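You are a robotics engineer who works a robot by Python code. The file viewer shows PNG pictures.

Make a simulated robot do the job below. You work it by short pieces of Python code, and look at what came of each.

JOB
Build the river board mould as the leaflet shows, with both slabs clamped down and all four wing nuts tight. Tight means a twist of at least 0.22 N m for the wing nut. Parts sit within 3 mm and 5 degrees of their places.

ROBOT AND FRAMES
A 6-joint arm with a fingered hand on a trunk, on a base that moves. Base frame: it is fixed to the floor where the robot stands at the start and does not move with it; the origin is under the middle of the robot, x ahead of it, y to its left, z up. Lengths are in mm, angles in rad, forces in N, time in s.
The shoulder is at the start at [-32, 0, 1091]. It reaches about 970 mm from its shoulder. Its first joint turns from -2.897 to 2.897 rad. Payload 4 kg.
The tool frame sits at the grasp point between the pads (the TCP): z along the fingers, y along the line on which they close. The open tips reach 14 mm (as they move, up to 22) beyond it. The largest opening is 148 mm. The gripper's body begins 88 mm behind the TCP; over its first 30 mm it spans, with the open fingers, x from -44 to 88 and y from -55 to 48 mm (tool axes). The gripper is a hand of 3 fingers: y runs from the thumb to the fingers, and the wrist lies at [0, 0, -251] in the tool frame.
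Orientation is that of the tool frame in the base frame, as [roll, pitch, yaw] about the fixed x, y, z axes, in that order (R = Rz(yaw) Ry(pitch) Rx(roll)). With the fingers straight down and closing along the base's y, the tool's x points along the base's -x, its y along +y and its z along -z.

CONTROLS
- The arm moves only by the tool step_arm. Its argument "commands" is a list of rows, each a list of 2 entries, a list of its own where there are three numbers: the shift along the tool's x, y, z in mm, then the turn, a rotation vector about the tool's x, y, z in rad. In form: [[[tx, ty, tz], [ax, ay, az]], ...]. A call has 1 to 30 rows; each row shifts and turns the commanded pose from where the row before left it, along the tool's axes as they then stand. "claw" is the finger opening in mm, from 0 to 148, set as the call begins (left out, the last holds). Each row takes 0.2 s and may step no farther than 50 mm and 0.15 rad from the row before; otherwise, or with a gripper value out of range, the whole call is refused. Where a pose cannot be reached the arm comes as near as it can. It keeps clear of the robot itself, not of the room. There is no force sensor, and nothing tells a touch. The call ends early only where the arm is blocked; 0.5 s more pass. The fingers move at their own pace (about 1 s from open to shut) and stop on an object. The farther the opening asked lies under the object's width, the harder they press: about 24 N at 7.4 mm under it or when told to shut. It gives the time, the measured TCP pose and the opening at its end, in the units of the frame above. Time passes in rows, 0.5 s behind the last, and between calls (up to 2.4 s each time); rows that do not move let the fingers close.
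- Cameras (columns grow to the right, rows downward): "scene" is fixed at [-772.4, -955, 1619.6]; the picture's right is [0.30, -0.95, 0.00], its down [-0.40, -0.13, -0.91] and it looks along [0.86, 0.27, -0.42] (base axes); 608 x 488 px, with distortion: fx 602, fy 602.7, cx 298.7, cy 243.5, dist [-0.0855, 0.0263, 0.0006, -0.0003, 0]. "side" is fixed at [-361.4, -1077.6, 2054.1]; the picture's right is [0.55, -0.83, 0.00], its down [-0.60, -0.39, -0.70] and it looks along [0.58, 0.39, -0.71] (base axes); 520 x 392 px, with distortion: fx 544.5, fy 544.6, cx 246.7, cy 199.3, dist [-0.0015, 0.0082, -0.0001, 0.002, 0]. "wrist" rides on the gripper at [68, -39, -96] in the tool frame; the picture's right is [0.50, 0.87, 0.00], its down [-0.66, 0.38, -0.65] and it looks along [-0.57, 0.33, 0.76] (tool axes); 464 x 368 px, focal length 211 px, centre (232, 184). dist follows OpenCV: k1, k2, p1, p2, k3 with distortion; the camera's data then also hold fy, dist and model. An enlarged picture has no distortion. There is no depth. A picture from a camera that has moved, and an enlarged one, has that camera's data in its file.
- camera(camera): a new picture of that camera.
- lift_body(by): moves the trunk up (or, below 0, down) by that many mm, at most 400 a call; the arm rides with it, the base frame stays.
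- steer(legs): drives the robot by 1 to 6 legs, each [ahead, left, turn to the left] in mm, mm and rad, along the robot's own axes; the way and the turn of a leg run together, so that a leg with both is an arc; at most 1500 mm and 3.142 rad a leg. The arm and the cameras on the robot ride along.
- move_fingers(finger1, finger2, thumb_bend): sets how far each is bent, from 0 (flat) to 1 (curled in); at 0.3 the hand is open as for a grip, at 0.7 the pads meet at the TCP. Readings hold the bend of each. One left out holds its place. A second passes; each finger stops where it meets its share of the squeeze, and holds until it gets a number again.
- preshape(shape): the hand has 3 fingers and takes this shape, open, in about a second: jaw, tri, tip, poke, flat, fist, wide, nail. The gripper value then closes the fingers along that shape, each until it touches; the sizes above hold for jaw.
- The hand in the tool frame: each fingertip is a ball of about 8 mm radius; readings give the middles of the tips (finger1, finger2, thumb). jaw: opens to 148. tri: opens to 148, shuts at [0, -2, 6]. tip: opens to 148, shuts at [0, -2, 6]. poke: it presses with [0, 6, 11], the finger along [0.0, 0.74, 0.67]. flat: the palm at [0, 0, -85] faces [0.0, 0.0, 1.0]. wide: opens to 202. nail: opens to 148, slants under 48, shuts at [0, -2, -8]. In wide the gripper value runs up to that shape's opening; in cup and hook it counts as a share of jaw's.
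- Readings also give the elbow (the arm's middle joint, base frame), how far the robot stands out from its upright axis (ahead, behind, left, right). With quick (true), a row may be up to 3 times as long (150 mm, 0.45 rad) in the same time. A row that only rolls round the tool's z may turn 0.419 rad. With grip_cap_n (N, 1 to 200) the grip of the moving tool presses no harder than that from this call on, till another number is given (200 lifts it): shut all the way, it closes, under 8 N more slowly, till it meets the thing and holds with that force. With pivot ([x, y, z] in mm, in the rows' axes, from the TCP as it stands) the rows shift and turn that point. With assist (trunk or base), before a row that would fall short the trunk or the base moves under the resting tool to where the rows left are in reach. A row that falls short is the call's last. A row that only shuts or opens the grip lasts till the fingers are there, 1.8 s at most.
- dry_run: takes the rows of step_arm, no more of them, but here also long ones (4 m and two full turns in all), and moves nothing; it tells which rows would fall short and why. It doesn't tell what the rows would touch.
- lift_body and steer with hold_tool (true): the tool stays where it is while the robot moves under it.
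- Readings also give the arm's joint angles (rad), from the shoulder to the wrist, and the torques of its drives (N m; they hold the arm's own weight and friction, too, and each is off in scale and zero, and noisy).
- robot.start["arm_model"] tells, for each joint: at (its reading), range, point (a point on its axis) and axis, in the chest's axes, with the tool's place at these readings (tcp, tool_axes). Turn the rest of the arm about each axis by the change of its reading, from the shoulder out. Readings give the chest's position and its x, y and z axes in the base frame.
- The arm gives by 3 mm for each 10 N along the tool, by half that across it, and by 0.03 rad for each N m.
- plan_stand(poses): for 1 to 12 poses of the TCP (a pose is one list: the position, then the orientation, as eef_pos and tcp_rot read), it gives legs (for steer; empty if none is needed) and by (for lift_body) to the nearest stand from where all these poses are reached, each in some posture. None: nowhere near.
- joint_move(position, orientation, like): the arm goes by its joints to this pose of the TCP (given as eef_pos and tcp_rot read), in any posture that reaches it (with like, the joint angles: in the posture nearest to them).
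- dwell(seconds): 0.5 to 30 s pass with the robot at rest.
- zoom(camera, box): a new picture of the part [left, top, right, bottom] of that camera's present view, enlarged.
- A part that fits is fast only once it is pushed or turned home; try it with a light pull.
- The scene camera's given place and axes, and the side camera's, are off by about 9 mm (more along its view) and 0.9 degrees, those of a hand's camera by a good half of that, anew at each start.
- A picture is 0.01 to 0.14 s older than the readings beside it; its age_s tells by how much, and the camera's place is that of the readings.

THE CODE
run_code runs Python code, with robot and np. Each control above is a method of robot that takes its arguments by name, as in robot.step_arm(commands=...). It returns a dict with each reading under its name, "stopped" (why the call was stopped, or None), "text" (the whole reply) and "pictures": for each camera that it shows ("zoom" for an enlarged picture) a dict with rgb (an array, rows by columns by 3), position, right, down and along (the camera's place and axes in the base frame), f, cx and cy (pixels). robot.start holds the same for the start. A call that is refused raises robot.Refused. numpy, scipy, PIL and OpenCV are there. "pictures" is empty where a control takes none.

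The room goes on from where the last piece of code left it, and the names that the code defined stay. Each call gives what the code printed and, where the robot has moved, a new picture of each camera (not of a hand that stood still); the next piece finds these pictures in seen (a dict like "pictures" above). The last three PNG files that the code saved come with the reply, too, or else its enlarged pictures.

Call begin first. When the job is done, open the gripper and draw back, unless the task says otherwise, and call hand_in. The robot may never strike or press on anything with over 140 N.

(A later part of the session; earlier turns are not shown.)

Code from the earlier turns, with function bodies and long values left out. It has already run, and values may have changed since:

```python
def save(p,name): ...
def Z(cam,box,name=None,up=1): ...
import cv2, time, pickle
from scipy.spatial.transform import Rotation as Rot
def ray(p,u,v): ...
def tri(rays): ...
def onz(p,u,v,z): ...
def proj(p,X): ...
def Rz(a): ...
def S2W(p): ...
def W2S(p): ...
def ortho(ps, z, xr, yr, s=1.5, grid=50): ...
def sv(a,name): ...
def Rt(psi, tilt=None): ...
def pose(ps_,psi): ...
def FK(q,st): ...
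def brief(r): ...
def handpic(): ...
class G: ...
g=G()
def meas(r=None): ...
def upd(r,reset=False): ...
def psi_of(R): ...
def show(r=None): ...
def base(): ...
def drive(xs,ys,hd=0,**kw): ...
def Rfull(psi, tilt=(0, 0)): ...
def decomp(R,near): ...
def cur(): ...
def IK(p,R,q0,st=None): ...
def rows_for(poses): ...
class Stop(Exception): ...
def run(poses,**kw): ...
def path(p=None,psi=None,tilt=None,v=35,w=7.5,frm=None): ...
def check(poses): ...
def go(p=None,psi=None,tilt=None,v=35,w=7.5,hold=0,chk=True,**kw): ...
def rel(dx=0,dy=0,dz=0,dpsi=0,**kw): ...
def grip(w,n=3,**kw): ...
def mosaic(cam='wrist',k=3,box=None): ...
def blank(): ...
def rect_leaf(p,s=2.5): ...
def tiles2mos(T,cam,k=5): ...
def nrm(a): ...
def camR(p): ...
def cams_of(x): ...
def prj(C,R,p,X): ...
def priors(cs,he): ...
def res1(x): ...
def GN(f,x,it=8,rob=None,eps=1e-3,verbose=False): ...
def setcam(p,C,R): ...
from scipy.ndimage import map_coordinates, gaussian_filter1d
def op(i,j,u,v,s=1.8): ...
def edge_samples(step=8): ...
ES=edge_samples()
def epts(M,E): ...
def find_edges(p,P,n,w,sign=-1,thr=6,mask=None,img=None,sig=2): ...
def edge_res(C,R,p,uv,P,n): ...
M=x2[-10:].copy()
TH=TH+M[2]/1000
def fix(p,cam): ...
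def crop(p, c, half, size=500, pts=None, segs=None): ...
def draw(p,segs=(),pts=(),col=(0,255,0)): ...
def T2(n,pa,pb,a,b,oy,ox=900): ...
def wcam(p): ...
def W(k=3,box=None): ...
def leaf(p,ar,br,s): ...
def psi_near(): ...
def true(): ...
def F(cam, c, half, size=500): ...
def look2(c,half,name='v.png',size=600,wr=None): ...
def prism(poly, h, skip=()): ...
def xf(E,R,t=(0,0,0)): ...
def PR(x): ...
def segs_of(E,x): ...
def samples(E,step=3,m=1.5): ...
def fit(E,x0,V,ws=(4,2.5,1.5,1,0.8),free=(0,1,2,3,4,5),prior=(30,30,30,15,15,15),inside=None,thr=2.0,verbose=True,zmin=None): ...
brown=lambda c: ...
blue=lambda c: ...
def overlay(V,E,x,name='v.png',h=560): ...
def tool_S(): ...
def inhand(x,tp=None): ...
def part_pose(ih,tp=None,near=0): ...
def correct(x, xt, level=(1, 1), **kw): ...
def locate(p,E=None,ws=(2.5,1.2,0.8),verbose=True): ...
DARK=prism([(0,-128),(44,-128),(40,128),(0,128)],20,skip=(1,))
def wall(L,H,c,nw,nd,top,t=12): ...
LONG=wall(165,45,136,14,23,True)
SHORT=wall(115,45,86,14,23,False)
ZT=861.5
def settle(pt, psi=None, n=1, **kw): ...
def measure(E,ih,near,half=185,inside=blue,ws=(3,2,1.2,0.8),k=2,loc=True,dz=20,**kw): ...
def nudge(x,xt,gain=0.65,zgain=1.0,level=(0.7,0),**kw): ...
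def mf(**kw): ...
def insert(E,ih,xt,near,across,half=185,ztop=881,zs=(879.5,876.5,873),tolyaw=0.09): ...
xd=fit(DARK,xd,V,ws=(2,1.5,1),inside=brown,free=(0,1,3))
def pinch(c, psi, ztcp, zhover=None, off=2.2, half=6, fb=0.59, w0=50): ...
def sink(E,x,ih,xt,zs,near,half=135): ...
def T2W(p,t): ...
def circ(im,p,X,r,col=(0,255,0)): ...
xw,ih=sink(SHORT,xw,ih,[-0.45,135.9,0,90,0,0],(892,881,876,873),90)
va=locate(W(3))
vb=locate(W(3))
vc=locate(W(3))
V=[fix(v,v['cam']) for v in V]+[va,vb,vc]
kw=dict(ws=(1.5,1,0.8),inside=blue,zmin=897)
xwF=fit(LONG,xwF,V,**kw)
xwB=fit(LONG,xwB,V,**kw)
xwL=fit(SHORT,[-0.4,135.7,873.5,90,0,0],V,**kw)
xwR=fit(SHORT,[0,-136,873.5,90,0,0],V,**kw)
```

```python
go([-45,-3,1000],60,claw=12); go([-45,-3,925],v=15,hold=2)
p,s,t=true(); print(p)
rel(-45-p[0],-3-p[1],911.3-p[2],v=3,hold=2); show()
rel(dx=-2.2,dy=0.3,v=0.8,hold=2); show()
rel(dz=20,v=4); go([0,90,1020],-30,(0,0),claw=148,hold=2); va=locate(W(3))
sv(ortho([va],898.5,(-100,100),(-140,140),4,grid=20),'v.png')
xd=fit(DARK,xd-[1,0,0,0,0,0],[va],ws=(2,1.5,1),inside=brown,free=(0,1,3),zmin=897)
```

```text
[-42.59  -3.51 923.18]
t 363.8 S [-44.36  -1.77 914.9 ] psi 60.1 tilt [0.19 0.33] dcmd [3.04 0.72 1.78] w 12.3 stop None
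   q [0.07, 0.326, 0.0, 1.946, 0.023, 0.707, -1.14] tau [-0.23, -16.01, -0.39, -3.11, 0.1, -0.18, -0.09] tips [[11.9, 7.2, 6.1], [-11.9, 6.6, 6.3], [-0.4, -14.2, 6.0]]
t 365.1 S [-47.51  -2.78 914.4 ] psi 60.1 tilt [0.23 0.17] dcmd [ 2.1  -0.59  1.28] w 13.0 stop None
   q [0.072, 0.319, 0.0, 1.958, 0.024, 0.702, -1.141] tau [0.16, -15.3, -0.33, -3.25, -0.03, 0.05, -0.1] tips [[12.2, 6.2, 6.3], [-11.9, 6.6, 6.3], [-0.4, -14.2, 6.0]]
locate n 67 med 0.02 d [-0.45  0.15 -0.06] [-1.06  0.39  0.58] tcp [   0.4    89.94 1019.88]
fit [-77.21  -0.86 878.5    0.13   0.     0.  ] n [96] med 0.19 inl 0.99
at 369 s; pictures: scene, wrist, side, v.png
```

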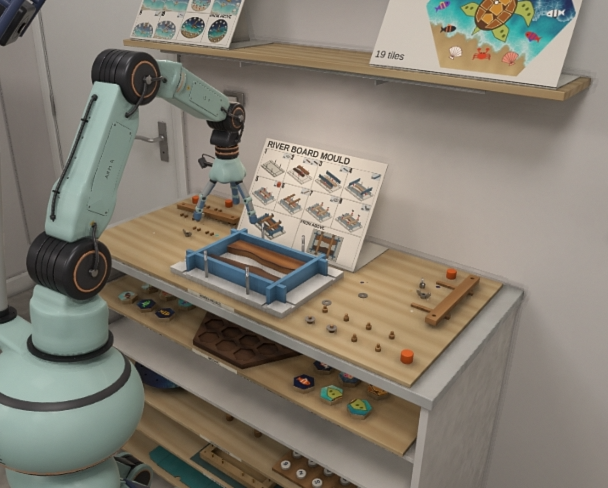

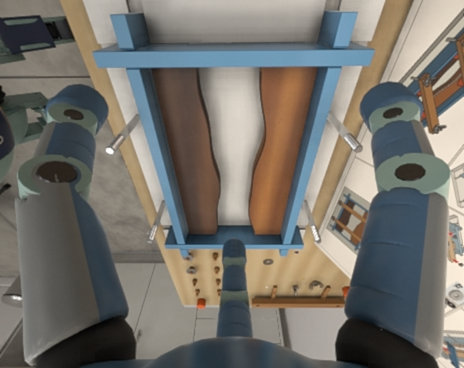

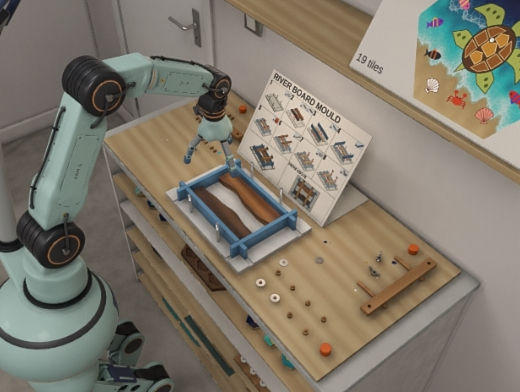

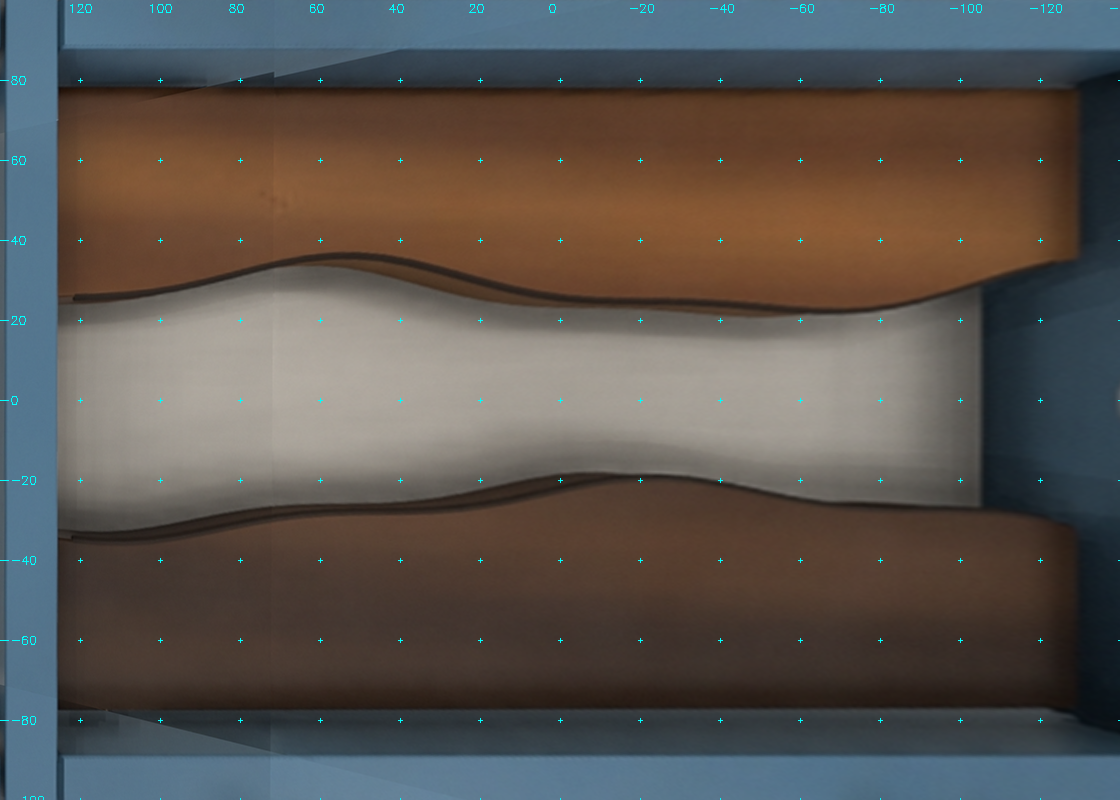

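```python
go([-44,0,1000],-0.8); go([-44,0,899],v=12,hold=2); p,s,t=true(); print(p,s)
rel(-54-p[0],-p[1],0,v=3,hold=1)
for k in range(12):
    w=locate(W(2),verbose=False); x=fit(DARK,xd,[w],ws=(2,1.2,0.8),inside=brown,free=(0,3),zmin=897,verbose=False)
    print(W2S(w['tp']),x[[0,3]]); 
    if x[0]<-78.4: break
    rel(dx=-1.0,hold=1)
sv(w['rgb'],'v.png')
```

```text
[-43.24  -1.55 896.99] -0.9111404015120002
[-53.96   1.8  897.89] [-77.17   0.01]
[-53.64   1.19 900.04] [-76.76  -0.01]
[-55.33   1.64 899.96] [-76.41   0.01]
[-56.42   0.75 897.61] [-76.79   0.01]
[-57.     2.   897.79] [-76.5    0.01]
[-57.53   1.16 898.77] [-75.92  -0.05]
[-58.84   1.4  898.78] [-75.61  -0.04]
[-60.41   0.66 897.75] [-75.79   0.03]
[-60.91   0.59 898.14] [-75.49  -0.02]
[-61.95   0.6  898.47] [-75.13  -2.24]
[-63.38   0.22 898.27] [-74.85   0.  ]
[-64.14   0.84 898.  ] [-90.96   1.61]
at 380 s; pictures: scene, wrist, side, v.png
```

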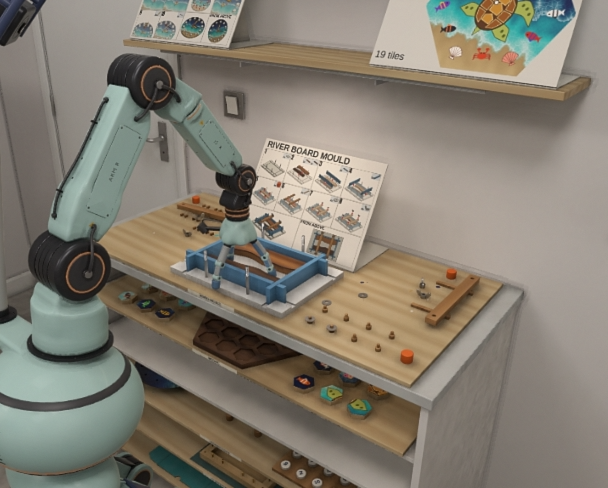

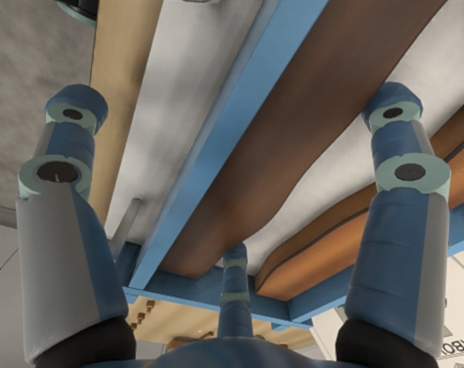

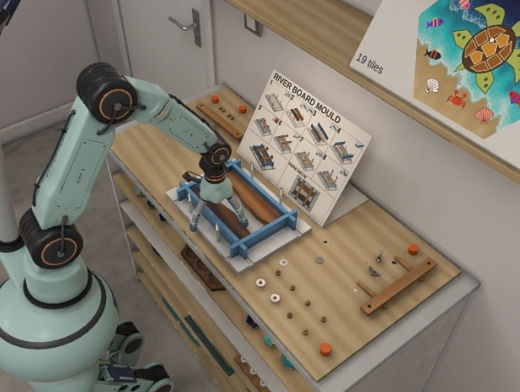

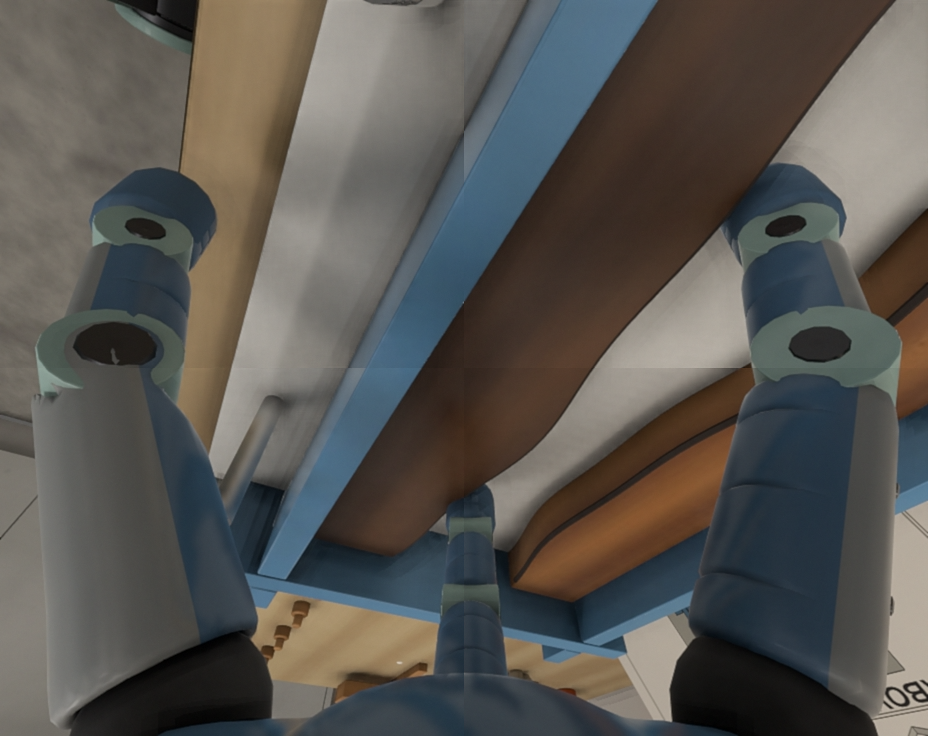

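```python
show(); rel(dx=12,v=4); rel(dz=100,v=15); go([0,90,1020],-30,(0,0),claw=148,hold=2); va=locate(W(3))
sv(ortho([va],898.5,(-100,100),(-140,140),4,grid=20),'v.png')
xd=fit(DARK,xd-[2,0,0,0,0,0],[va],ws=(3,2,1.5,1),inside=brown,free=(0,1,3),zmin=897)
fit(LONG,xwF,[va],**kw)
```

```text
t 380.2 S [-64.79  -0.44 897.6 ] psi -0.4 tilt [0.09 0.17] dcmd [ 0.97 -2.   -1.4 ] w 147.2 stop None
   q [0.066, 0.316, 0.0, 2.026, 0.024, 0.635, -0.08] tau [0.42, -16.06, -0.32, -2.59, 0.18, 0.43, 0.03] tips [[71.2, 40.9, 6.0], [-71.0, 41.7, 6.6], [1.2, -83.3, 4.8]]
locate n 72 med 0.02 d [-0.03 -0.27  0.36] [-1.68  0.82  0.43] tcp [   1.98   92.2  1019.82]
fit [-80.42  -1.23 878.5    0.02   0.     0.  ] n [97] med 0.18 inl 0.98
fit [-85.04  -0.06 873.28   0.05  -0.09  -2.3 ] n [341] med 0.34 inl 0.84
at 384 s; pictures: scene, wrist, side, v.png
```

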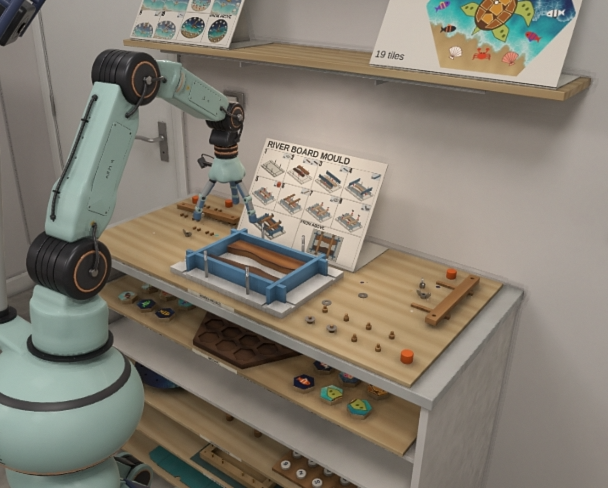

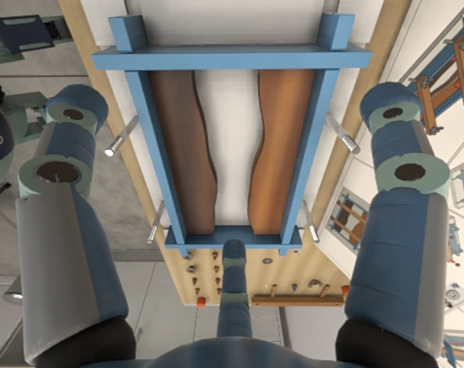

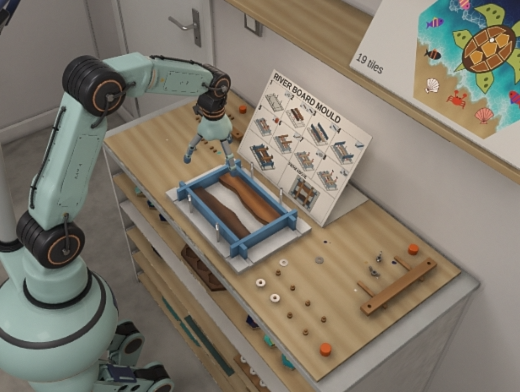

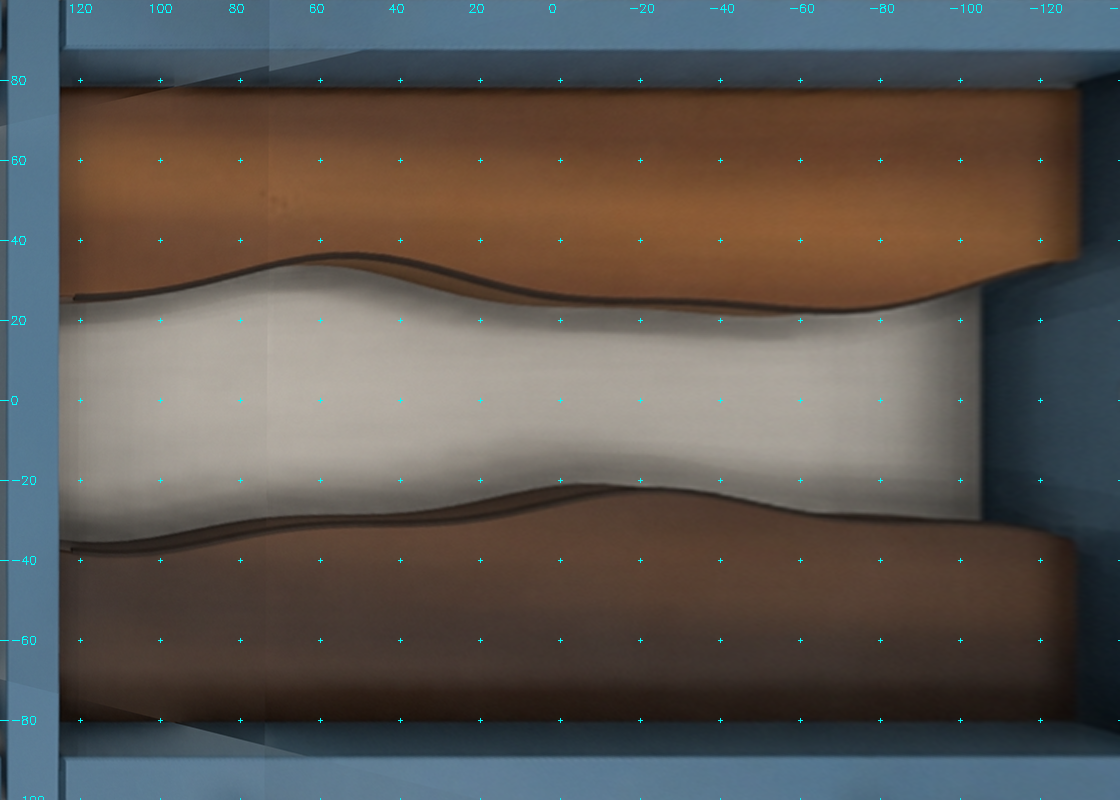

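```python
go([80,-98,1000],60,(6,0),hold=2); vA2=W(6,(165,130,300,235))
im=leaf(vA2,(35,145),(8,92),16); gr=im.astype(float).mean(2)
# find the base outline in the drawing
def dark_min(prof,a,b):
    p=gaussian_filter1d(prof,1.5); k=a+np.argmin(p[a:b]); return k+0.5*(p[k-1]-p[k+1])/(p[k-1]-2*p[k]+p[k+1])+0.5
row=gr[600:700].mean(0); col=gr[:,150:190].mean(1)
uL,uR=dark_min(row,40,130),dark_min(row,1620,1740); vT,vB_=dark_min(col,40,150),dark_min(col,1130,1260); print(uL,uR,vT,vB_,(uR-uL)/380,(vB_-vT)/260)
s=5; YY,XX=np.meshgrid(np.arange(145,-145,-1/s),np.arange(100,-100,-1/s))
pl=cv2.remap(im,((uL+uR)/2-YY*(uR-uL)/380-0.5).astype(np.float32),((vT+vB_)/2-XX*(vB_-vT)/260-0.5).astype(np.float32),cv2.INTER_CUBIC)
re=ortho([va],898.5,(-100,100),(-145,145),s,grid=0)
ed=cv2.Canny(cv2.GaussianBlur(re,(0,0),1.5),20,50)>0
o=np.clip(pl*1.5,0,255).astype(np.uint8); o[ed]=(0,255,0); sv(o,'v.png')
go([-20,-60,1020],60,(0,0))
```

```text
78.22542139979994 1680.7569379350814 72.03849091346626 1167.4183262177764 4.217188201408636 4.21299936655504
at 389 s; pictures: scene, wrist, side, v.png
```

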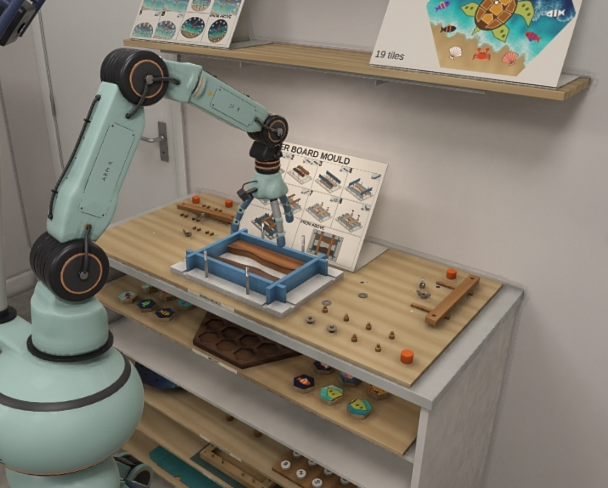

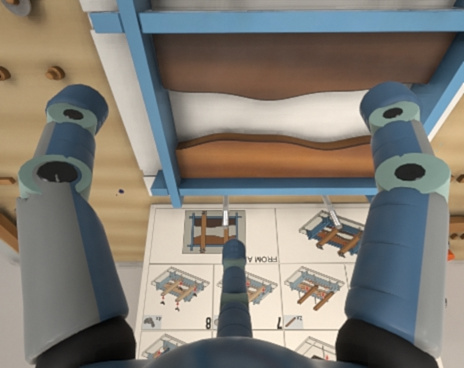

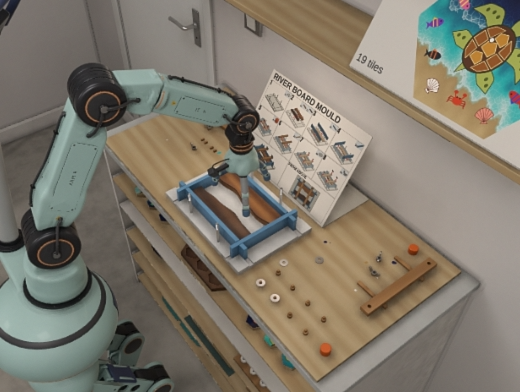

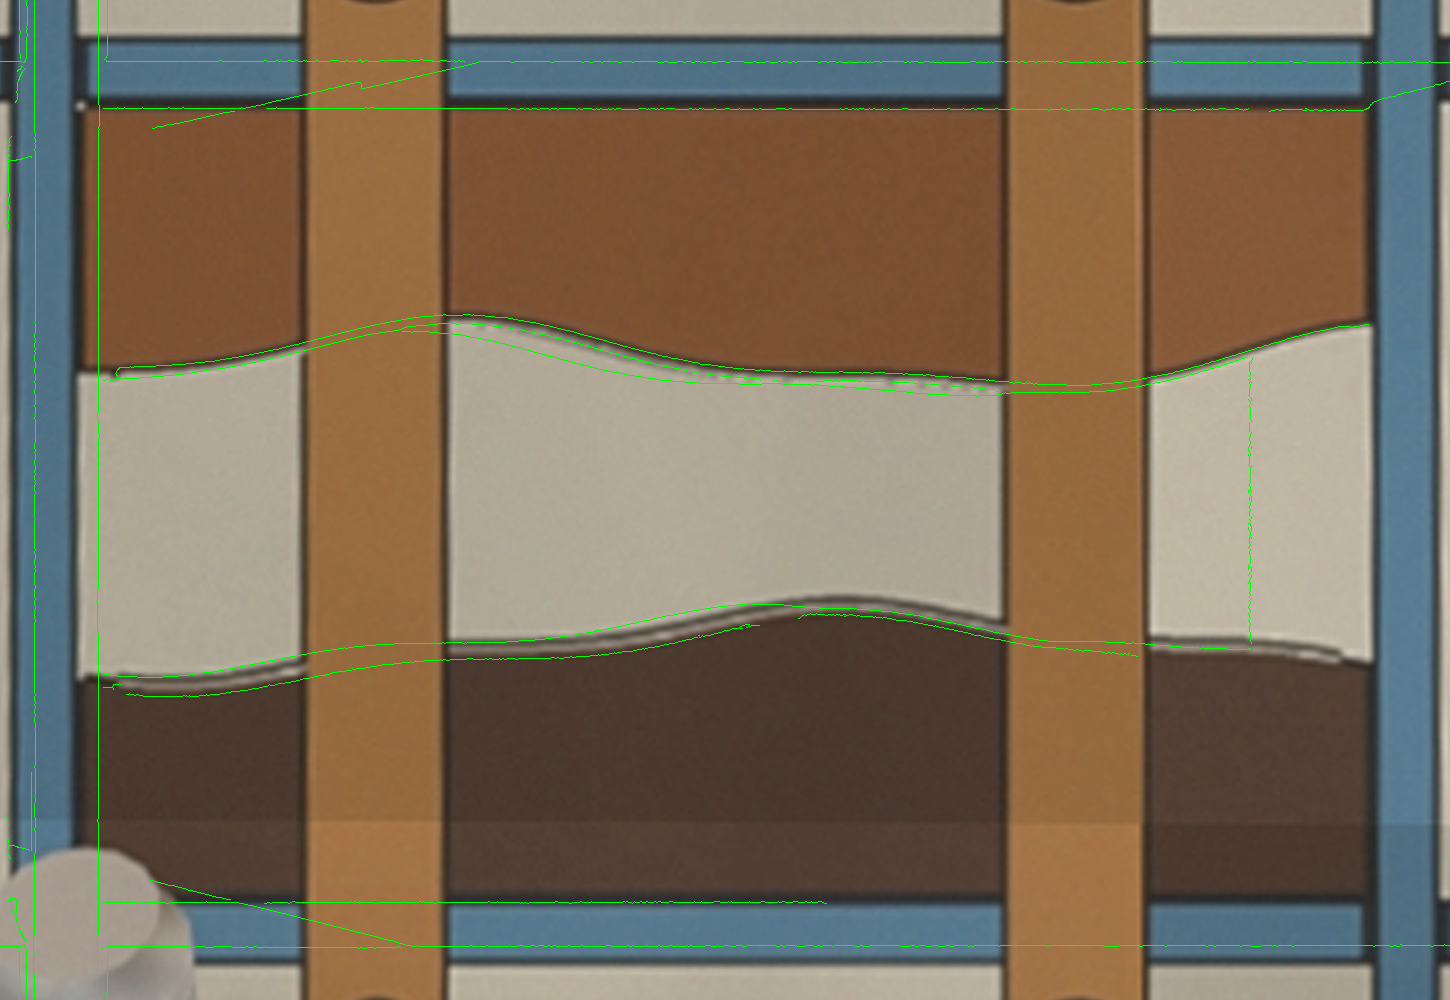

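```python
def edge_obs(p,im,Ps,T,N1,N2,w,inside=None,thr=2.0):
    Pw=S2W(Ps); cs=W2S(p['position']); vd=cs-Ps; vd/=np.linalg.norm(vd,axis=1)[:,None]
    dep=(Pw-p['position'])@p['along']; vis=(np.maximum((N1*vd).sum(1),(N2*vd).sum(1))>0.08)&(dep>15)
    uv=proj(p,Pw); tg=proj(p,S2W(Ps+0.5*T))-uv; tl=np.linalg.norm(tg,axis=1); tg/=tl[:,None]+1e-9; nn=np.c_[-tg[:,1],tg[:,0]]; sc=p['f']/np.maximum(dep,1)
    vis&=tl>0.1*sc; ts=np.linspace(-1,1,41); rad=np.maximum(w*sc,2.5)[:,None]+1.5; H_,W_=im.shape[:2]; prof=0
    for a in(-1.5,0,1.5):
        q=uv[:,None]+(ts[None]*rad)[...,None]*nn[:,None]+a*tg[:,None]-0.5
        vis&=((q[...,0]>1)&(q[...,0]<W_-2)&(q[...,1]>1)&(q[...,1]<H_-2)).all(1)
        prof=prof+cv2.remap(im,np.clip(q[...,0],-5,3e4).astype(np.float32),np.clip(q[...,1],-5,3e4).astype(np.float32),cv2.INTER_LINEAR)/3
    gm=np.linalg.norm(np.gradient(prof,axis=1),axis=2)/(rad/20)
    pk=(gm[:,1:-1]>=gm[:,:-2])&(gm[:,1:-1]>gm[:,2:]); score=np.where(pk,np.minimum(gm[:,1:-1],12)*np.exp(-0.5*(ts[1:-1]/0.6)**2),0)
    k=score.argmax(1)+1; i=np.arange(len(Ps)); vis&=(score.max(1)>0)&(gm[i,k]>thr)
    if inside is not None:
        off=np.maximum(1,np.round(3/(rad[:,0]/20))).astype(int); vis&=inside(prof[i,np.clip(k-off,0,40)])|inside(prof[i,np.clip(k+off,0,40)])
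    den=gm[i,k-1]-2*gm[i,k]+gm[i,k+1]; t=(ts[k]+0.025*(gm[i,k-1]-gm[i,k+1])/np.where(den<-1e-9,den,-1e9))*rad[:,0]
    return vis,uv+t[:,None]*nn,nn,sc
def build_static():
    E=[]
    for Ew,x in((LONG,xwF),(LONG,xwB),(SHORT,xwL),(SHORT,xwR)):
        E+=xf([e for e in Ew if min(e[0][2],e[1][2])>44.9],PR(x),x[:3])
    g.SW=list(samples(E,step=6,m=2))
build_static()
def locate(p,ws=(2.5,1.2,0.8),verbose=True):
    P,n=epts(M,ES); C,R=p['position'].copy(),camR(p); x=np.zeros(6); gr=p['rgb'][...,2].astype(np.float32); tp,tR=p['tp'],p['tR']; im=cv2.GaussianBlur(p['rgb'].astype(np.float32),(0,0),0.8)
    outer=(ES[:,1]==6)|(ES[:,1]==9); SWw=S2W(g.SW[0])
    def cam(x):
        Q=Rot.from_rotvec(x[3:]/1000).as_matrix(); return tp+x[:3]+Q@(C-tp),Q@R
    for w in ws:
        q=setcam(p,*cam(x)); ok,uv,t=find_edges(q,P,n,w,thr=10,img=gr)
        ui=proj(q,P-2.0*n); col=cv2.remap(p['rgb'],np.clip(ui[:,0:1],-5,3e4).astype(np.float32),np.clip(ui[:,1:2],-5,3e4).astype(np.float32),cv2.INTER_LINEAR)[:,0].astype(float)
        ok&=(col[:,2]>125)&(col[:,0]>=col[:,2])&(col[:,0]<1.2*col[:,2])&outer
        v2,u2,n2,s2=edge_obs(q,im,*g.SW,w*0.8,inside=blue); N=ok.sum()+v2.sum()
        f=lambda x:np.r_[edge_res(*cam(x),p,uv[ok],P[ok],n[ok])/0.25,((prj(*cam(x),p,SWw[v2])-u2[v2])*n2[v2]).sum(1)/s2[v2]/0.4,x[:3]/0.7,x[3:]/1.2]
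        x,r,cov=GN(f,x,6,(N,lambda k:max(0.7,4*w/(1+k))))
    q=setcam(p,*cam(x)); q.update(tp=tp+x[:3],tR=Rot.from_rotvec(x[3:]/1000).as_matrix()@tR)
    if verbose: print('locate n',ok.sum(),v2.sum(),'med %.2f'%(np.median(abs(r[:N])) if N else 0),'d',x[:3]@Rz(TH),'tcp',W2S(q['tp']))
    return q
def disc(r,z,up=1,inner=False,n=36):
    a=np.linspace(0,2*np.pi,n+1); P=np.c_[r*np.cos(a),r*np.sin(a),np.full(n+1,z)]/[np.cos(np.pi/n),np.cos(np.pi/n),1]; E=[]
    for i in range(n):
        m=(a[i]+a[i+1])/2; E.append((P[i],P[i+1],np.array([np.cos(m),np.sin(m),0])*(-1 if inner else 1),np.array([0,0,up*1.])))
    return E
orange=lambda c:(c[:,0]>1.9*c[:,1])&(c[:,0]>2.5*c[:,2])
go([-100,-400,1000],20,claw=70); go([-96,-495,925],0,hold=2); show()
V=[F(k,[-96,-495,875],45,500) for k in('side','scene')]+[W(3)]
for R_,H_ in[(13,20),(13,21),(12.7,20),(13.3,20)]:
    print(R_,H_,end=' '); xs=fit(disc(R_,H_-0.4)+disc(R_,0.3,-1),[-96,-495,ZT,0,0,0],V,ws=(3,2,1,0.8),inside=orange,free=(0,1,2))
SP=disc(13,19.6)+disc(13,0.3,-1); xs=fit(SP,xs,V,ws=(2,1),inside=orange,free=(0,1))
overlay(V[:2]+[crop(V[2],xs[:3]+[0,0,10],45)],SP,xs,h=500); print(true())
```

```text
t 392.5 S [ -96.28 -496.56  921.8 ] psi 0.1 tilt [0.15 0.4 ] dcmd [-0.28 -1.56 -3.2 ] w 69.7 stop None
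   q [0.927, 0.885, 0.0, 0.965, 0.145, 1.203, -0.981] tau [2.7, -25.71, -0.38, -5.9, -0.07, -0.33, -0.17] tips [[37.8, 20.2, 6.7], [-37.0, 20.9, 6.9], [-0.5, -42.7, 6.1]]
13 20 fit [ -96.33 -496.34  861.47    0.      0.      0.  ] n [51, 46, 50] med 0.52 inl 0.69
13 21 fit [ -96.28 -496.28  860.45    0.      0.      0.  ] n [52, 38, 50] med 0.72 inl 0.61
12.7 20 fit [ -96.53 -496.39  861.47    0.      0.      0.  ] n [52, 47, 50] med 0.45 inl 0.87
13.3 20 fit [ -96.26 -496.    861.55    0.      0.      0.  ] n [39, 45, 50] med 0.77 inl 0.60
fit [ -96.39 -496.33  861.55    0.      0.      0.  ] n [52, 47, 50] med 0.59 inl 0.69
(array([ -94.81, -495.25,  922.47]), np.float64(0.11921100620244829), array([0.19, 0.34]))
at 392 s; pictures: scene, wrist, side, v.png
```

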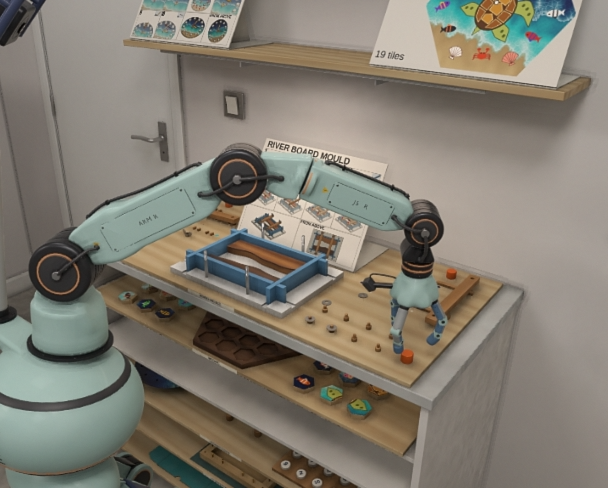

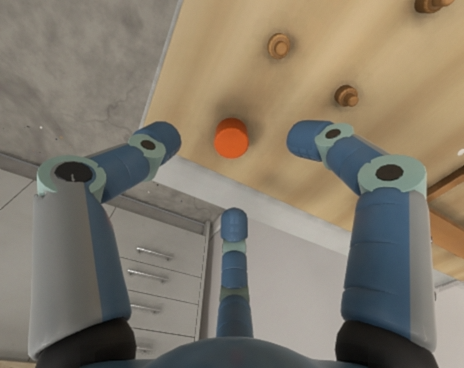

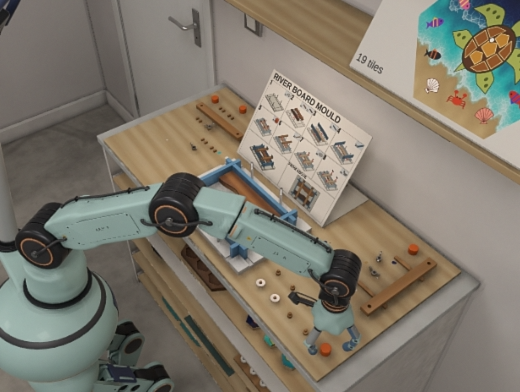

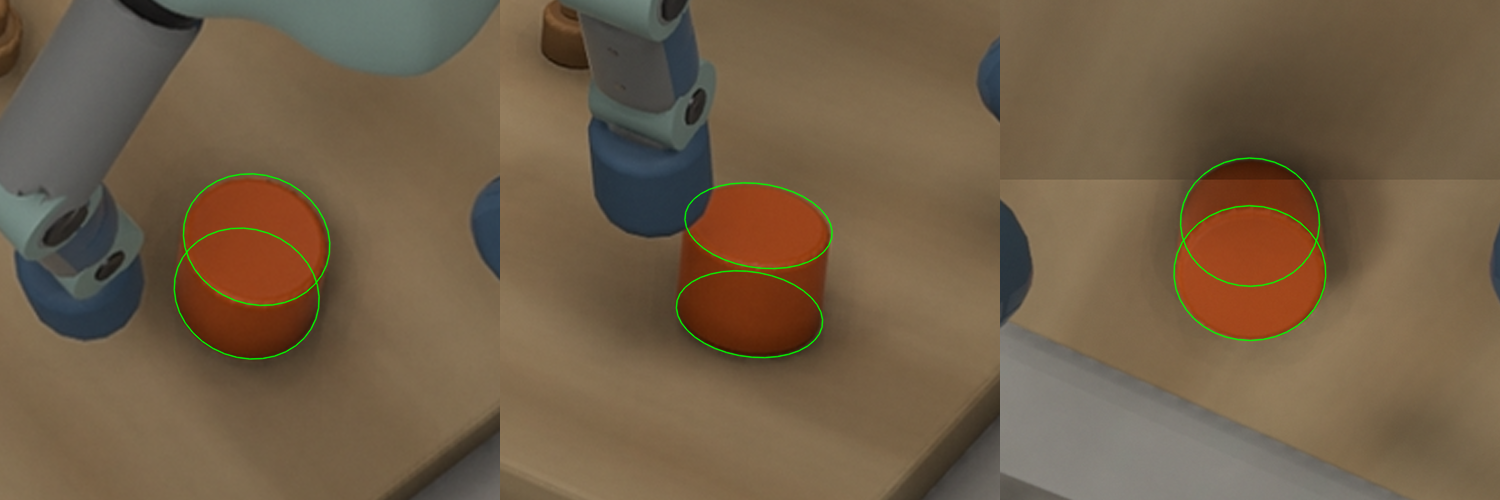

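```python
SP=disc(12.9,19.3)+disc(12.9,0.6,-1)
def down_to(pt,dz=18,v=6):
    # go to dz over pt, correct by the reading, then sink
    pt=np.array(pt,float); go(pt+[0,0,dz],v=12,hold=1); p,s,t=true(); e=pt+[0,0,dz]-p
    rel(0.85*e[0],0.85*e[1],-dz+0.85*e[2],v=v,hold=1); p,s,t=true(); print('down',p,'err',p-pt); return p
def pick_spacer(xs):
    grip(46,2); down_to([xs[0],xs[1],880],dz=24)
    grip(0,6,grip_cap_n=8); show(); rel(dz=10,v=4); rel(dz=30,v=10,hold=1); show()
    w=W(3); p=W2S(w['tp']); x=fit(SP,[p[0],p[1],p[2]-18.5,0,0,0],[w],ws=(4,3,2,1,0.8),inside=orange,free=(0,1,2,4,5),prior=(3,3,3,1,5,5))
    ih=inhand(x,(p,Rz(TH).T@w['tR'])); print('in hand',ih[0]); overlay([crop(w,x[:3]+[0,0,10],40),F('scene',x[:3]+[0,0,15],45)],SP,x,h=500); return ih
ih=pick_spacer(xs)
```

```text
down [ -97.83 -495.12  879.82] err [-1.44  1.2  -0.18]
t 398.0 S [ -98.83 -495.66  879.7 ] psi 0.2 tilt [0.2  0.29] dcmd [-0.13 -0.39 -2.99] w 21.8 stop None
   q [0.92, 0.925, 0.0, 1.009, 0.15, 1.117, -0.99] tau [2.96, -25.73, -0.48, -6.05, -0.02, -0.33, -0.14] tips [[15.8, 9.0, 5.2], [-16.3, 8.4, 5.4], [-0.5, -18.9, 6.1]]
t 400.1 S [ -96.57 -494.86  920.  ] psi 0.2 tilt [0.2  0.29] dcmd [ 2.13  0.41 -2.69] w 22.3 stop None
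   q [0.927, 0.878, 0.0, 0.984, 0.145, 1.187, -0.986] tau [2.93, -24.83, -0.3, -6.24, -0.03, -0.22, -0.12] tips [[15.8, 9.0, 5.2], [-16.3, 8.4, 5.4], [-0.5, -18.9, 6.1]]
fit [ -95.83 -495.43  902.45    0.      0.28   -1.64] n [46] med 0.21 inl 0.91
in hand [-0.85  0.16 18.14]
at 400 s; pictures: scene, wrist, side, v.png
```

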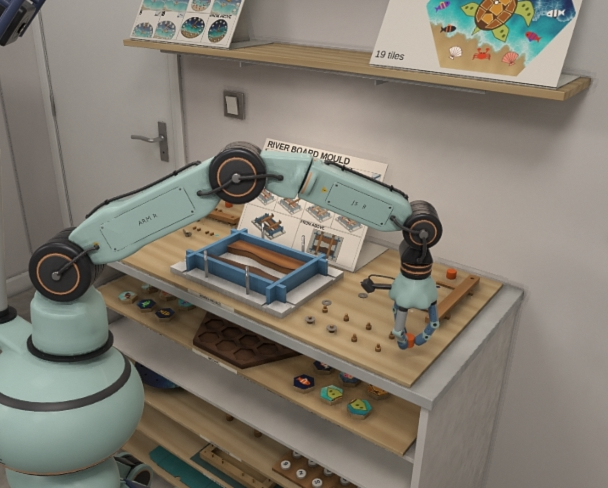

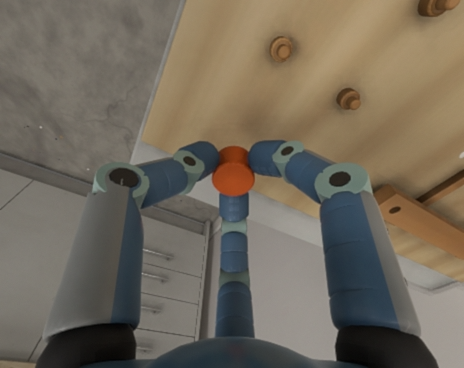

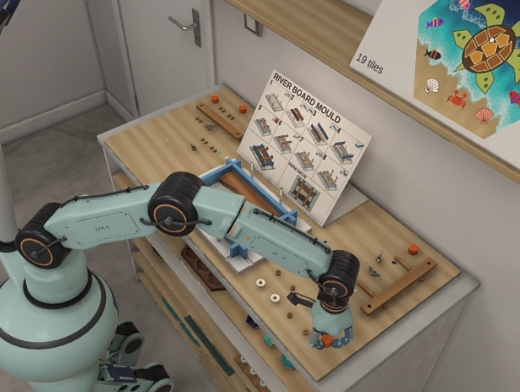

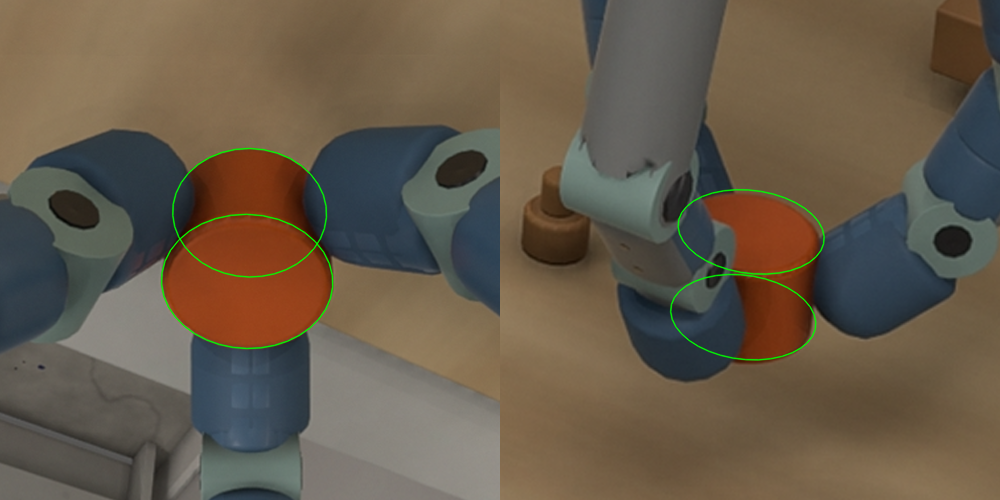

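```python
def held_spacer(ih):
    w=locate(W(3),verbose=False); tp=(W2S(w['tp']),Rz(TH).T@w['tR']); x=part_pose(ih,tp)
    x=fit(SP,x,[w],ws=(2,1,0.8),inside=orange,free=(0,1,2,4,5),prior=(1,1,1,1,2,2),verbose=False); print('spacer',x); g.w=w; return x
def place_spacer(ih,tx,ty,psi):
    go([tx*0.96,ty,1000],psi,(0,0)); go([tx*0.96,ty,938],v=15,hold=1)
    x=held_spacer(ih); rel(tx*0.985-x[0],ty-x[1],902-x[2],v=6,hold=1)
    for k in range(3):
        x=held_spacer(ih); e=np.array([tx*0.995,ty])-x[:2]
        if np.hypot(*e)<0.6: break
        rel(0.65*e[0],0.65*e[1],0,hold=1)
    rel(0.5*e[0],0.5*e[1],898.1-x[2],v=1.5,hold=1); x=held_spacer(ih); show()
    grip(31,4); show(); rel(dz=30,v=5); go([None,None,985],claw=110,hold=1)
    w=locate(W(3)); V=[F(k,[tx,ty,910],45,500) for k in('side','scene')]+[w]
    x=fit(SP,[tx,ty,898.5,0,0,0],V,ws=(3,2,1,0.8),inside=orange,free=(0,1,2)); overlay(V[:2]+[crop(w,[tx,ty,910],45)],SP,x,h=500); return x
go([None,None,990],v=20)
xsFR=place_spacer(ih,-56,-70,60)
```

```text
spacer [-52.85 -69.31 915.68  59.8    2.57  -0.5 ]
spacer [-54.79 -70.07 901.12  59.85   3.66  -0.44]
spacer [-54.62 -70.2  901.53  59.84   2.63   0.53]
spacer [-55.2  -70.69 901.41  59.83   1.43   1.25]
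spacer [-55.87 -69.86 899.13  59.87   2.87  -0.27]
t 409.6 S [-56.35 -71.85 919.4 ] psi 60.1 tilt [-0.17  0.27] dcmd [ 1.64 -2.13 -1.61] w 22.0 stop None
   q [0.225, 0.316, 0.0, 1.944, 0.061, 0.728, -1.319] tau [0.57, -15.81, -0.39, -4.11, 0.12, -0.41, -0.18] tips [[16.4, 9.8, 5.9], [-16.2, 10.3, 6.4], [-0.3, -17.2, 5.1]]
t 411.2 S [-56.21 -71.06 919.7 ] psi 60.1 tilt [-0.17  0.27] dcmd [ 1.78 -1.34 -1.31] w 29.7 stop None
   q [0.225, 0.318, 0.0, 1.944, 0.061, 0.726, -1.319] tau [0.53, -17.12, -0.39, -4.63, -0.02, -0.3, -0.14] tips [[21.6, 11.9, 6.5], [-20.0, 12.2, 6.5], [-0.1, -23.3, 6.2]]
locate n 53 285 med 0.31 d [-0.72  0.53 -0.34] tcp [-56.53 -70.44 983.91]
fit [-55.81 -70.01 899.28   0.     0.     0.  ] n [23, 39, 50] med 0.22 inl 0.96
at 414 s; pictures: scene, wrist, side, v.png
```

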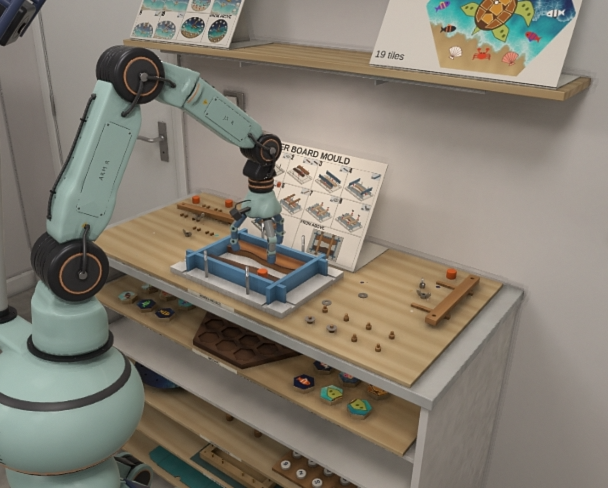

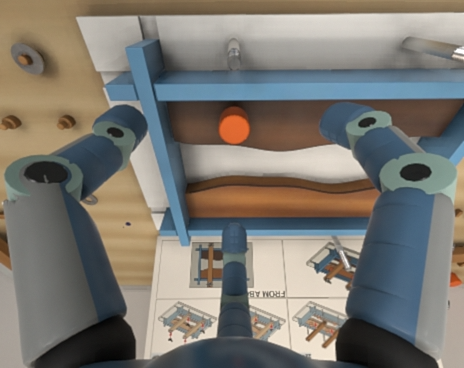

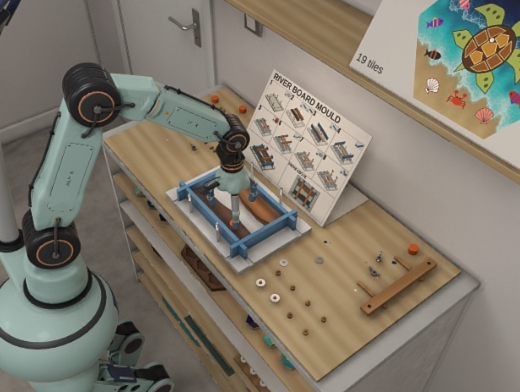

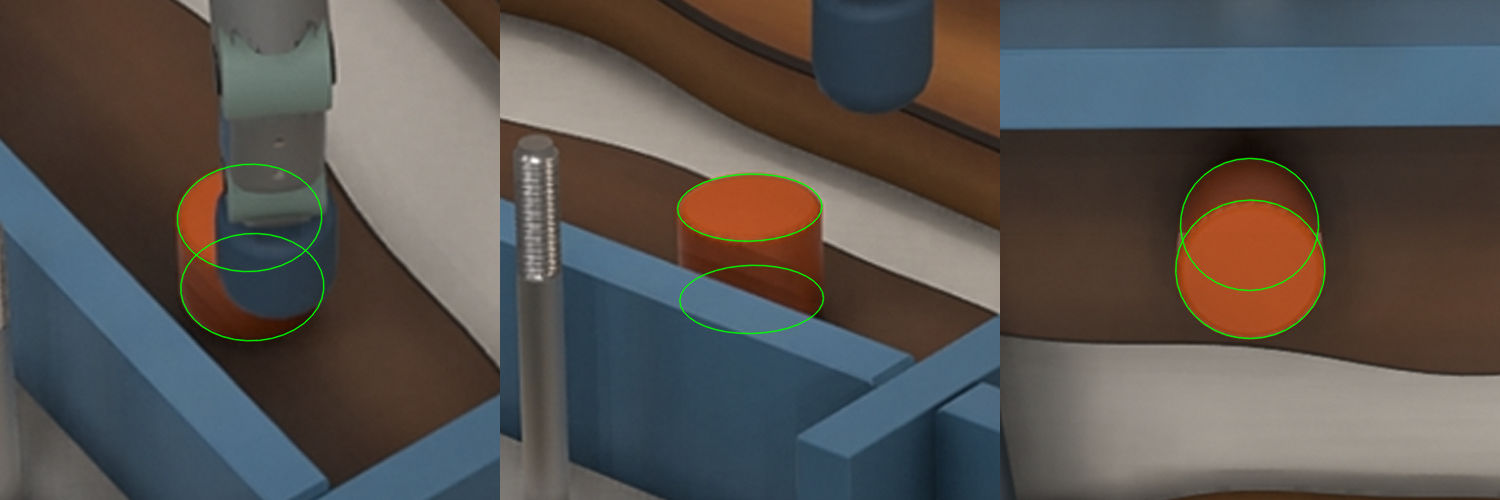

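```python
go([-130,30,1030],0,claw=148)
drive(-530,-500,0)
go([-300,-800,1100],-40,(0,-15),hold=1); w=W(2); sv(w['rgb'],'v.png')
go([-250,-800,1100],20,(10,-15),hold=1); w2=W(2); sv(np.hstack([w['rgb'],w2['rgb']]),'v.png')
sv(ortho([w,w2],0,(-900,500),(-1800,-400),0.6,grid=200),'v2.png')
```

```text
base [-531.86 -491.07    0.35] None [398.0, 297.0, 363.0, 260.0]
at 426 s; pictures: scene, wrist, side, v.png, v2.png
```

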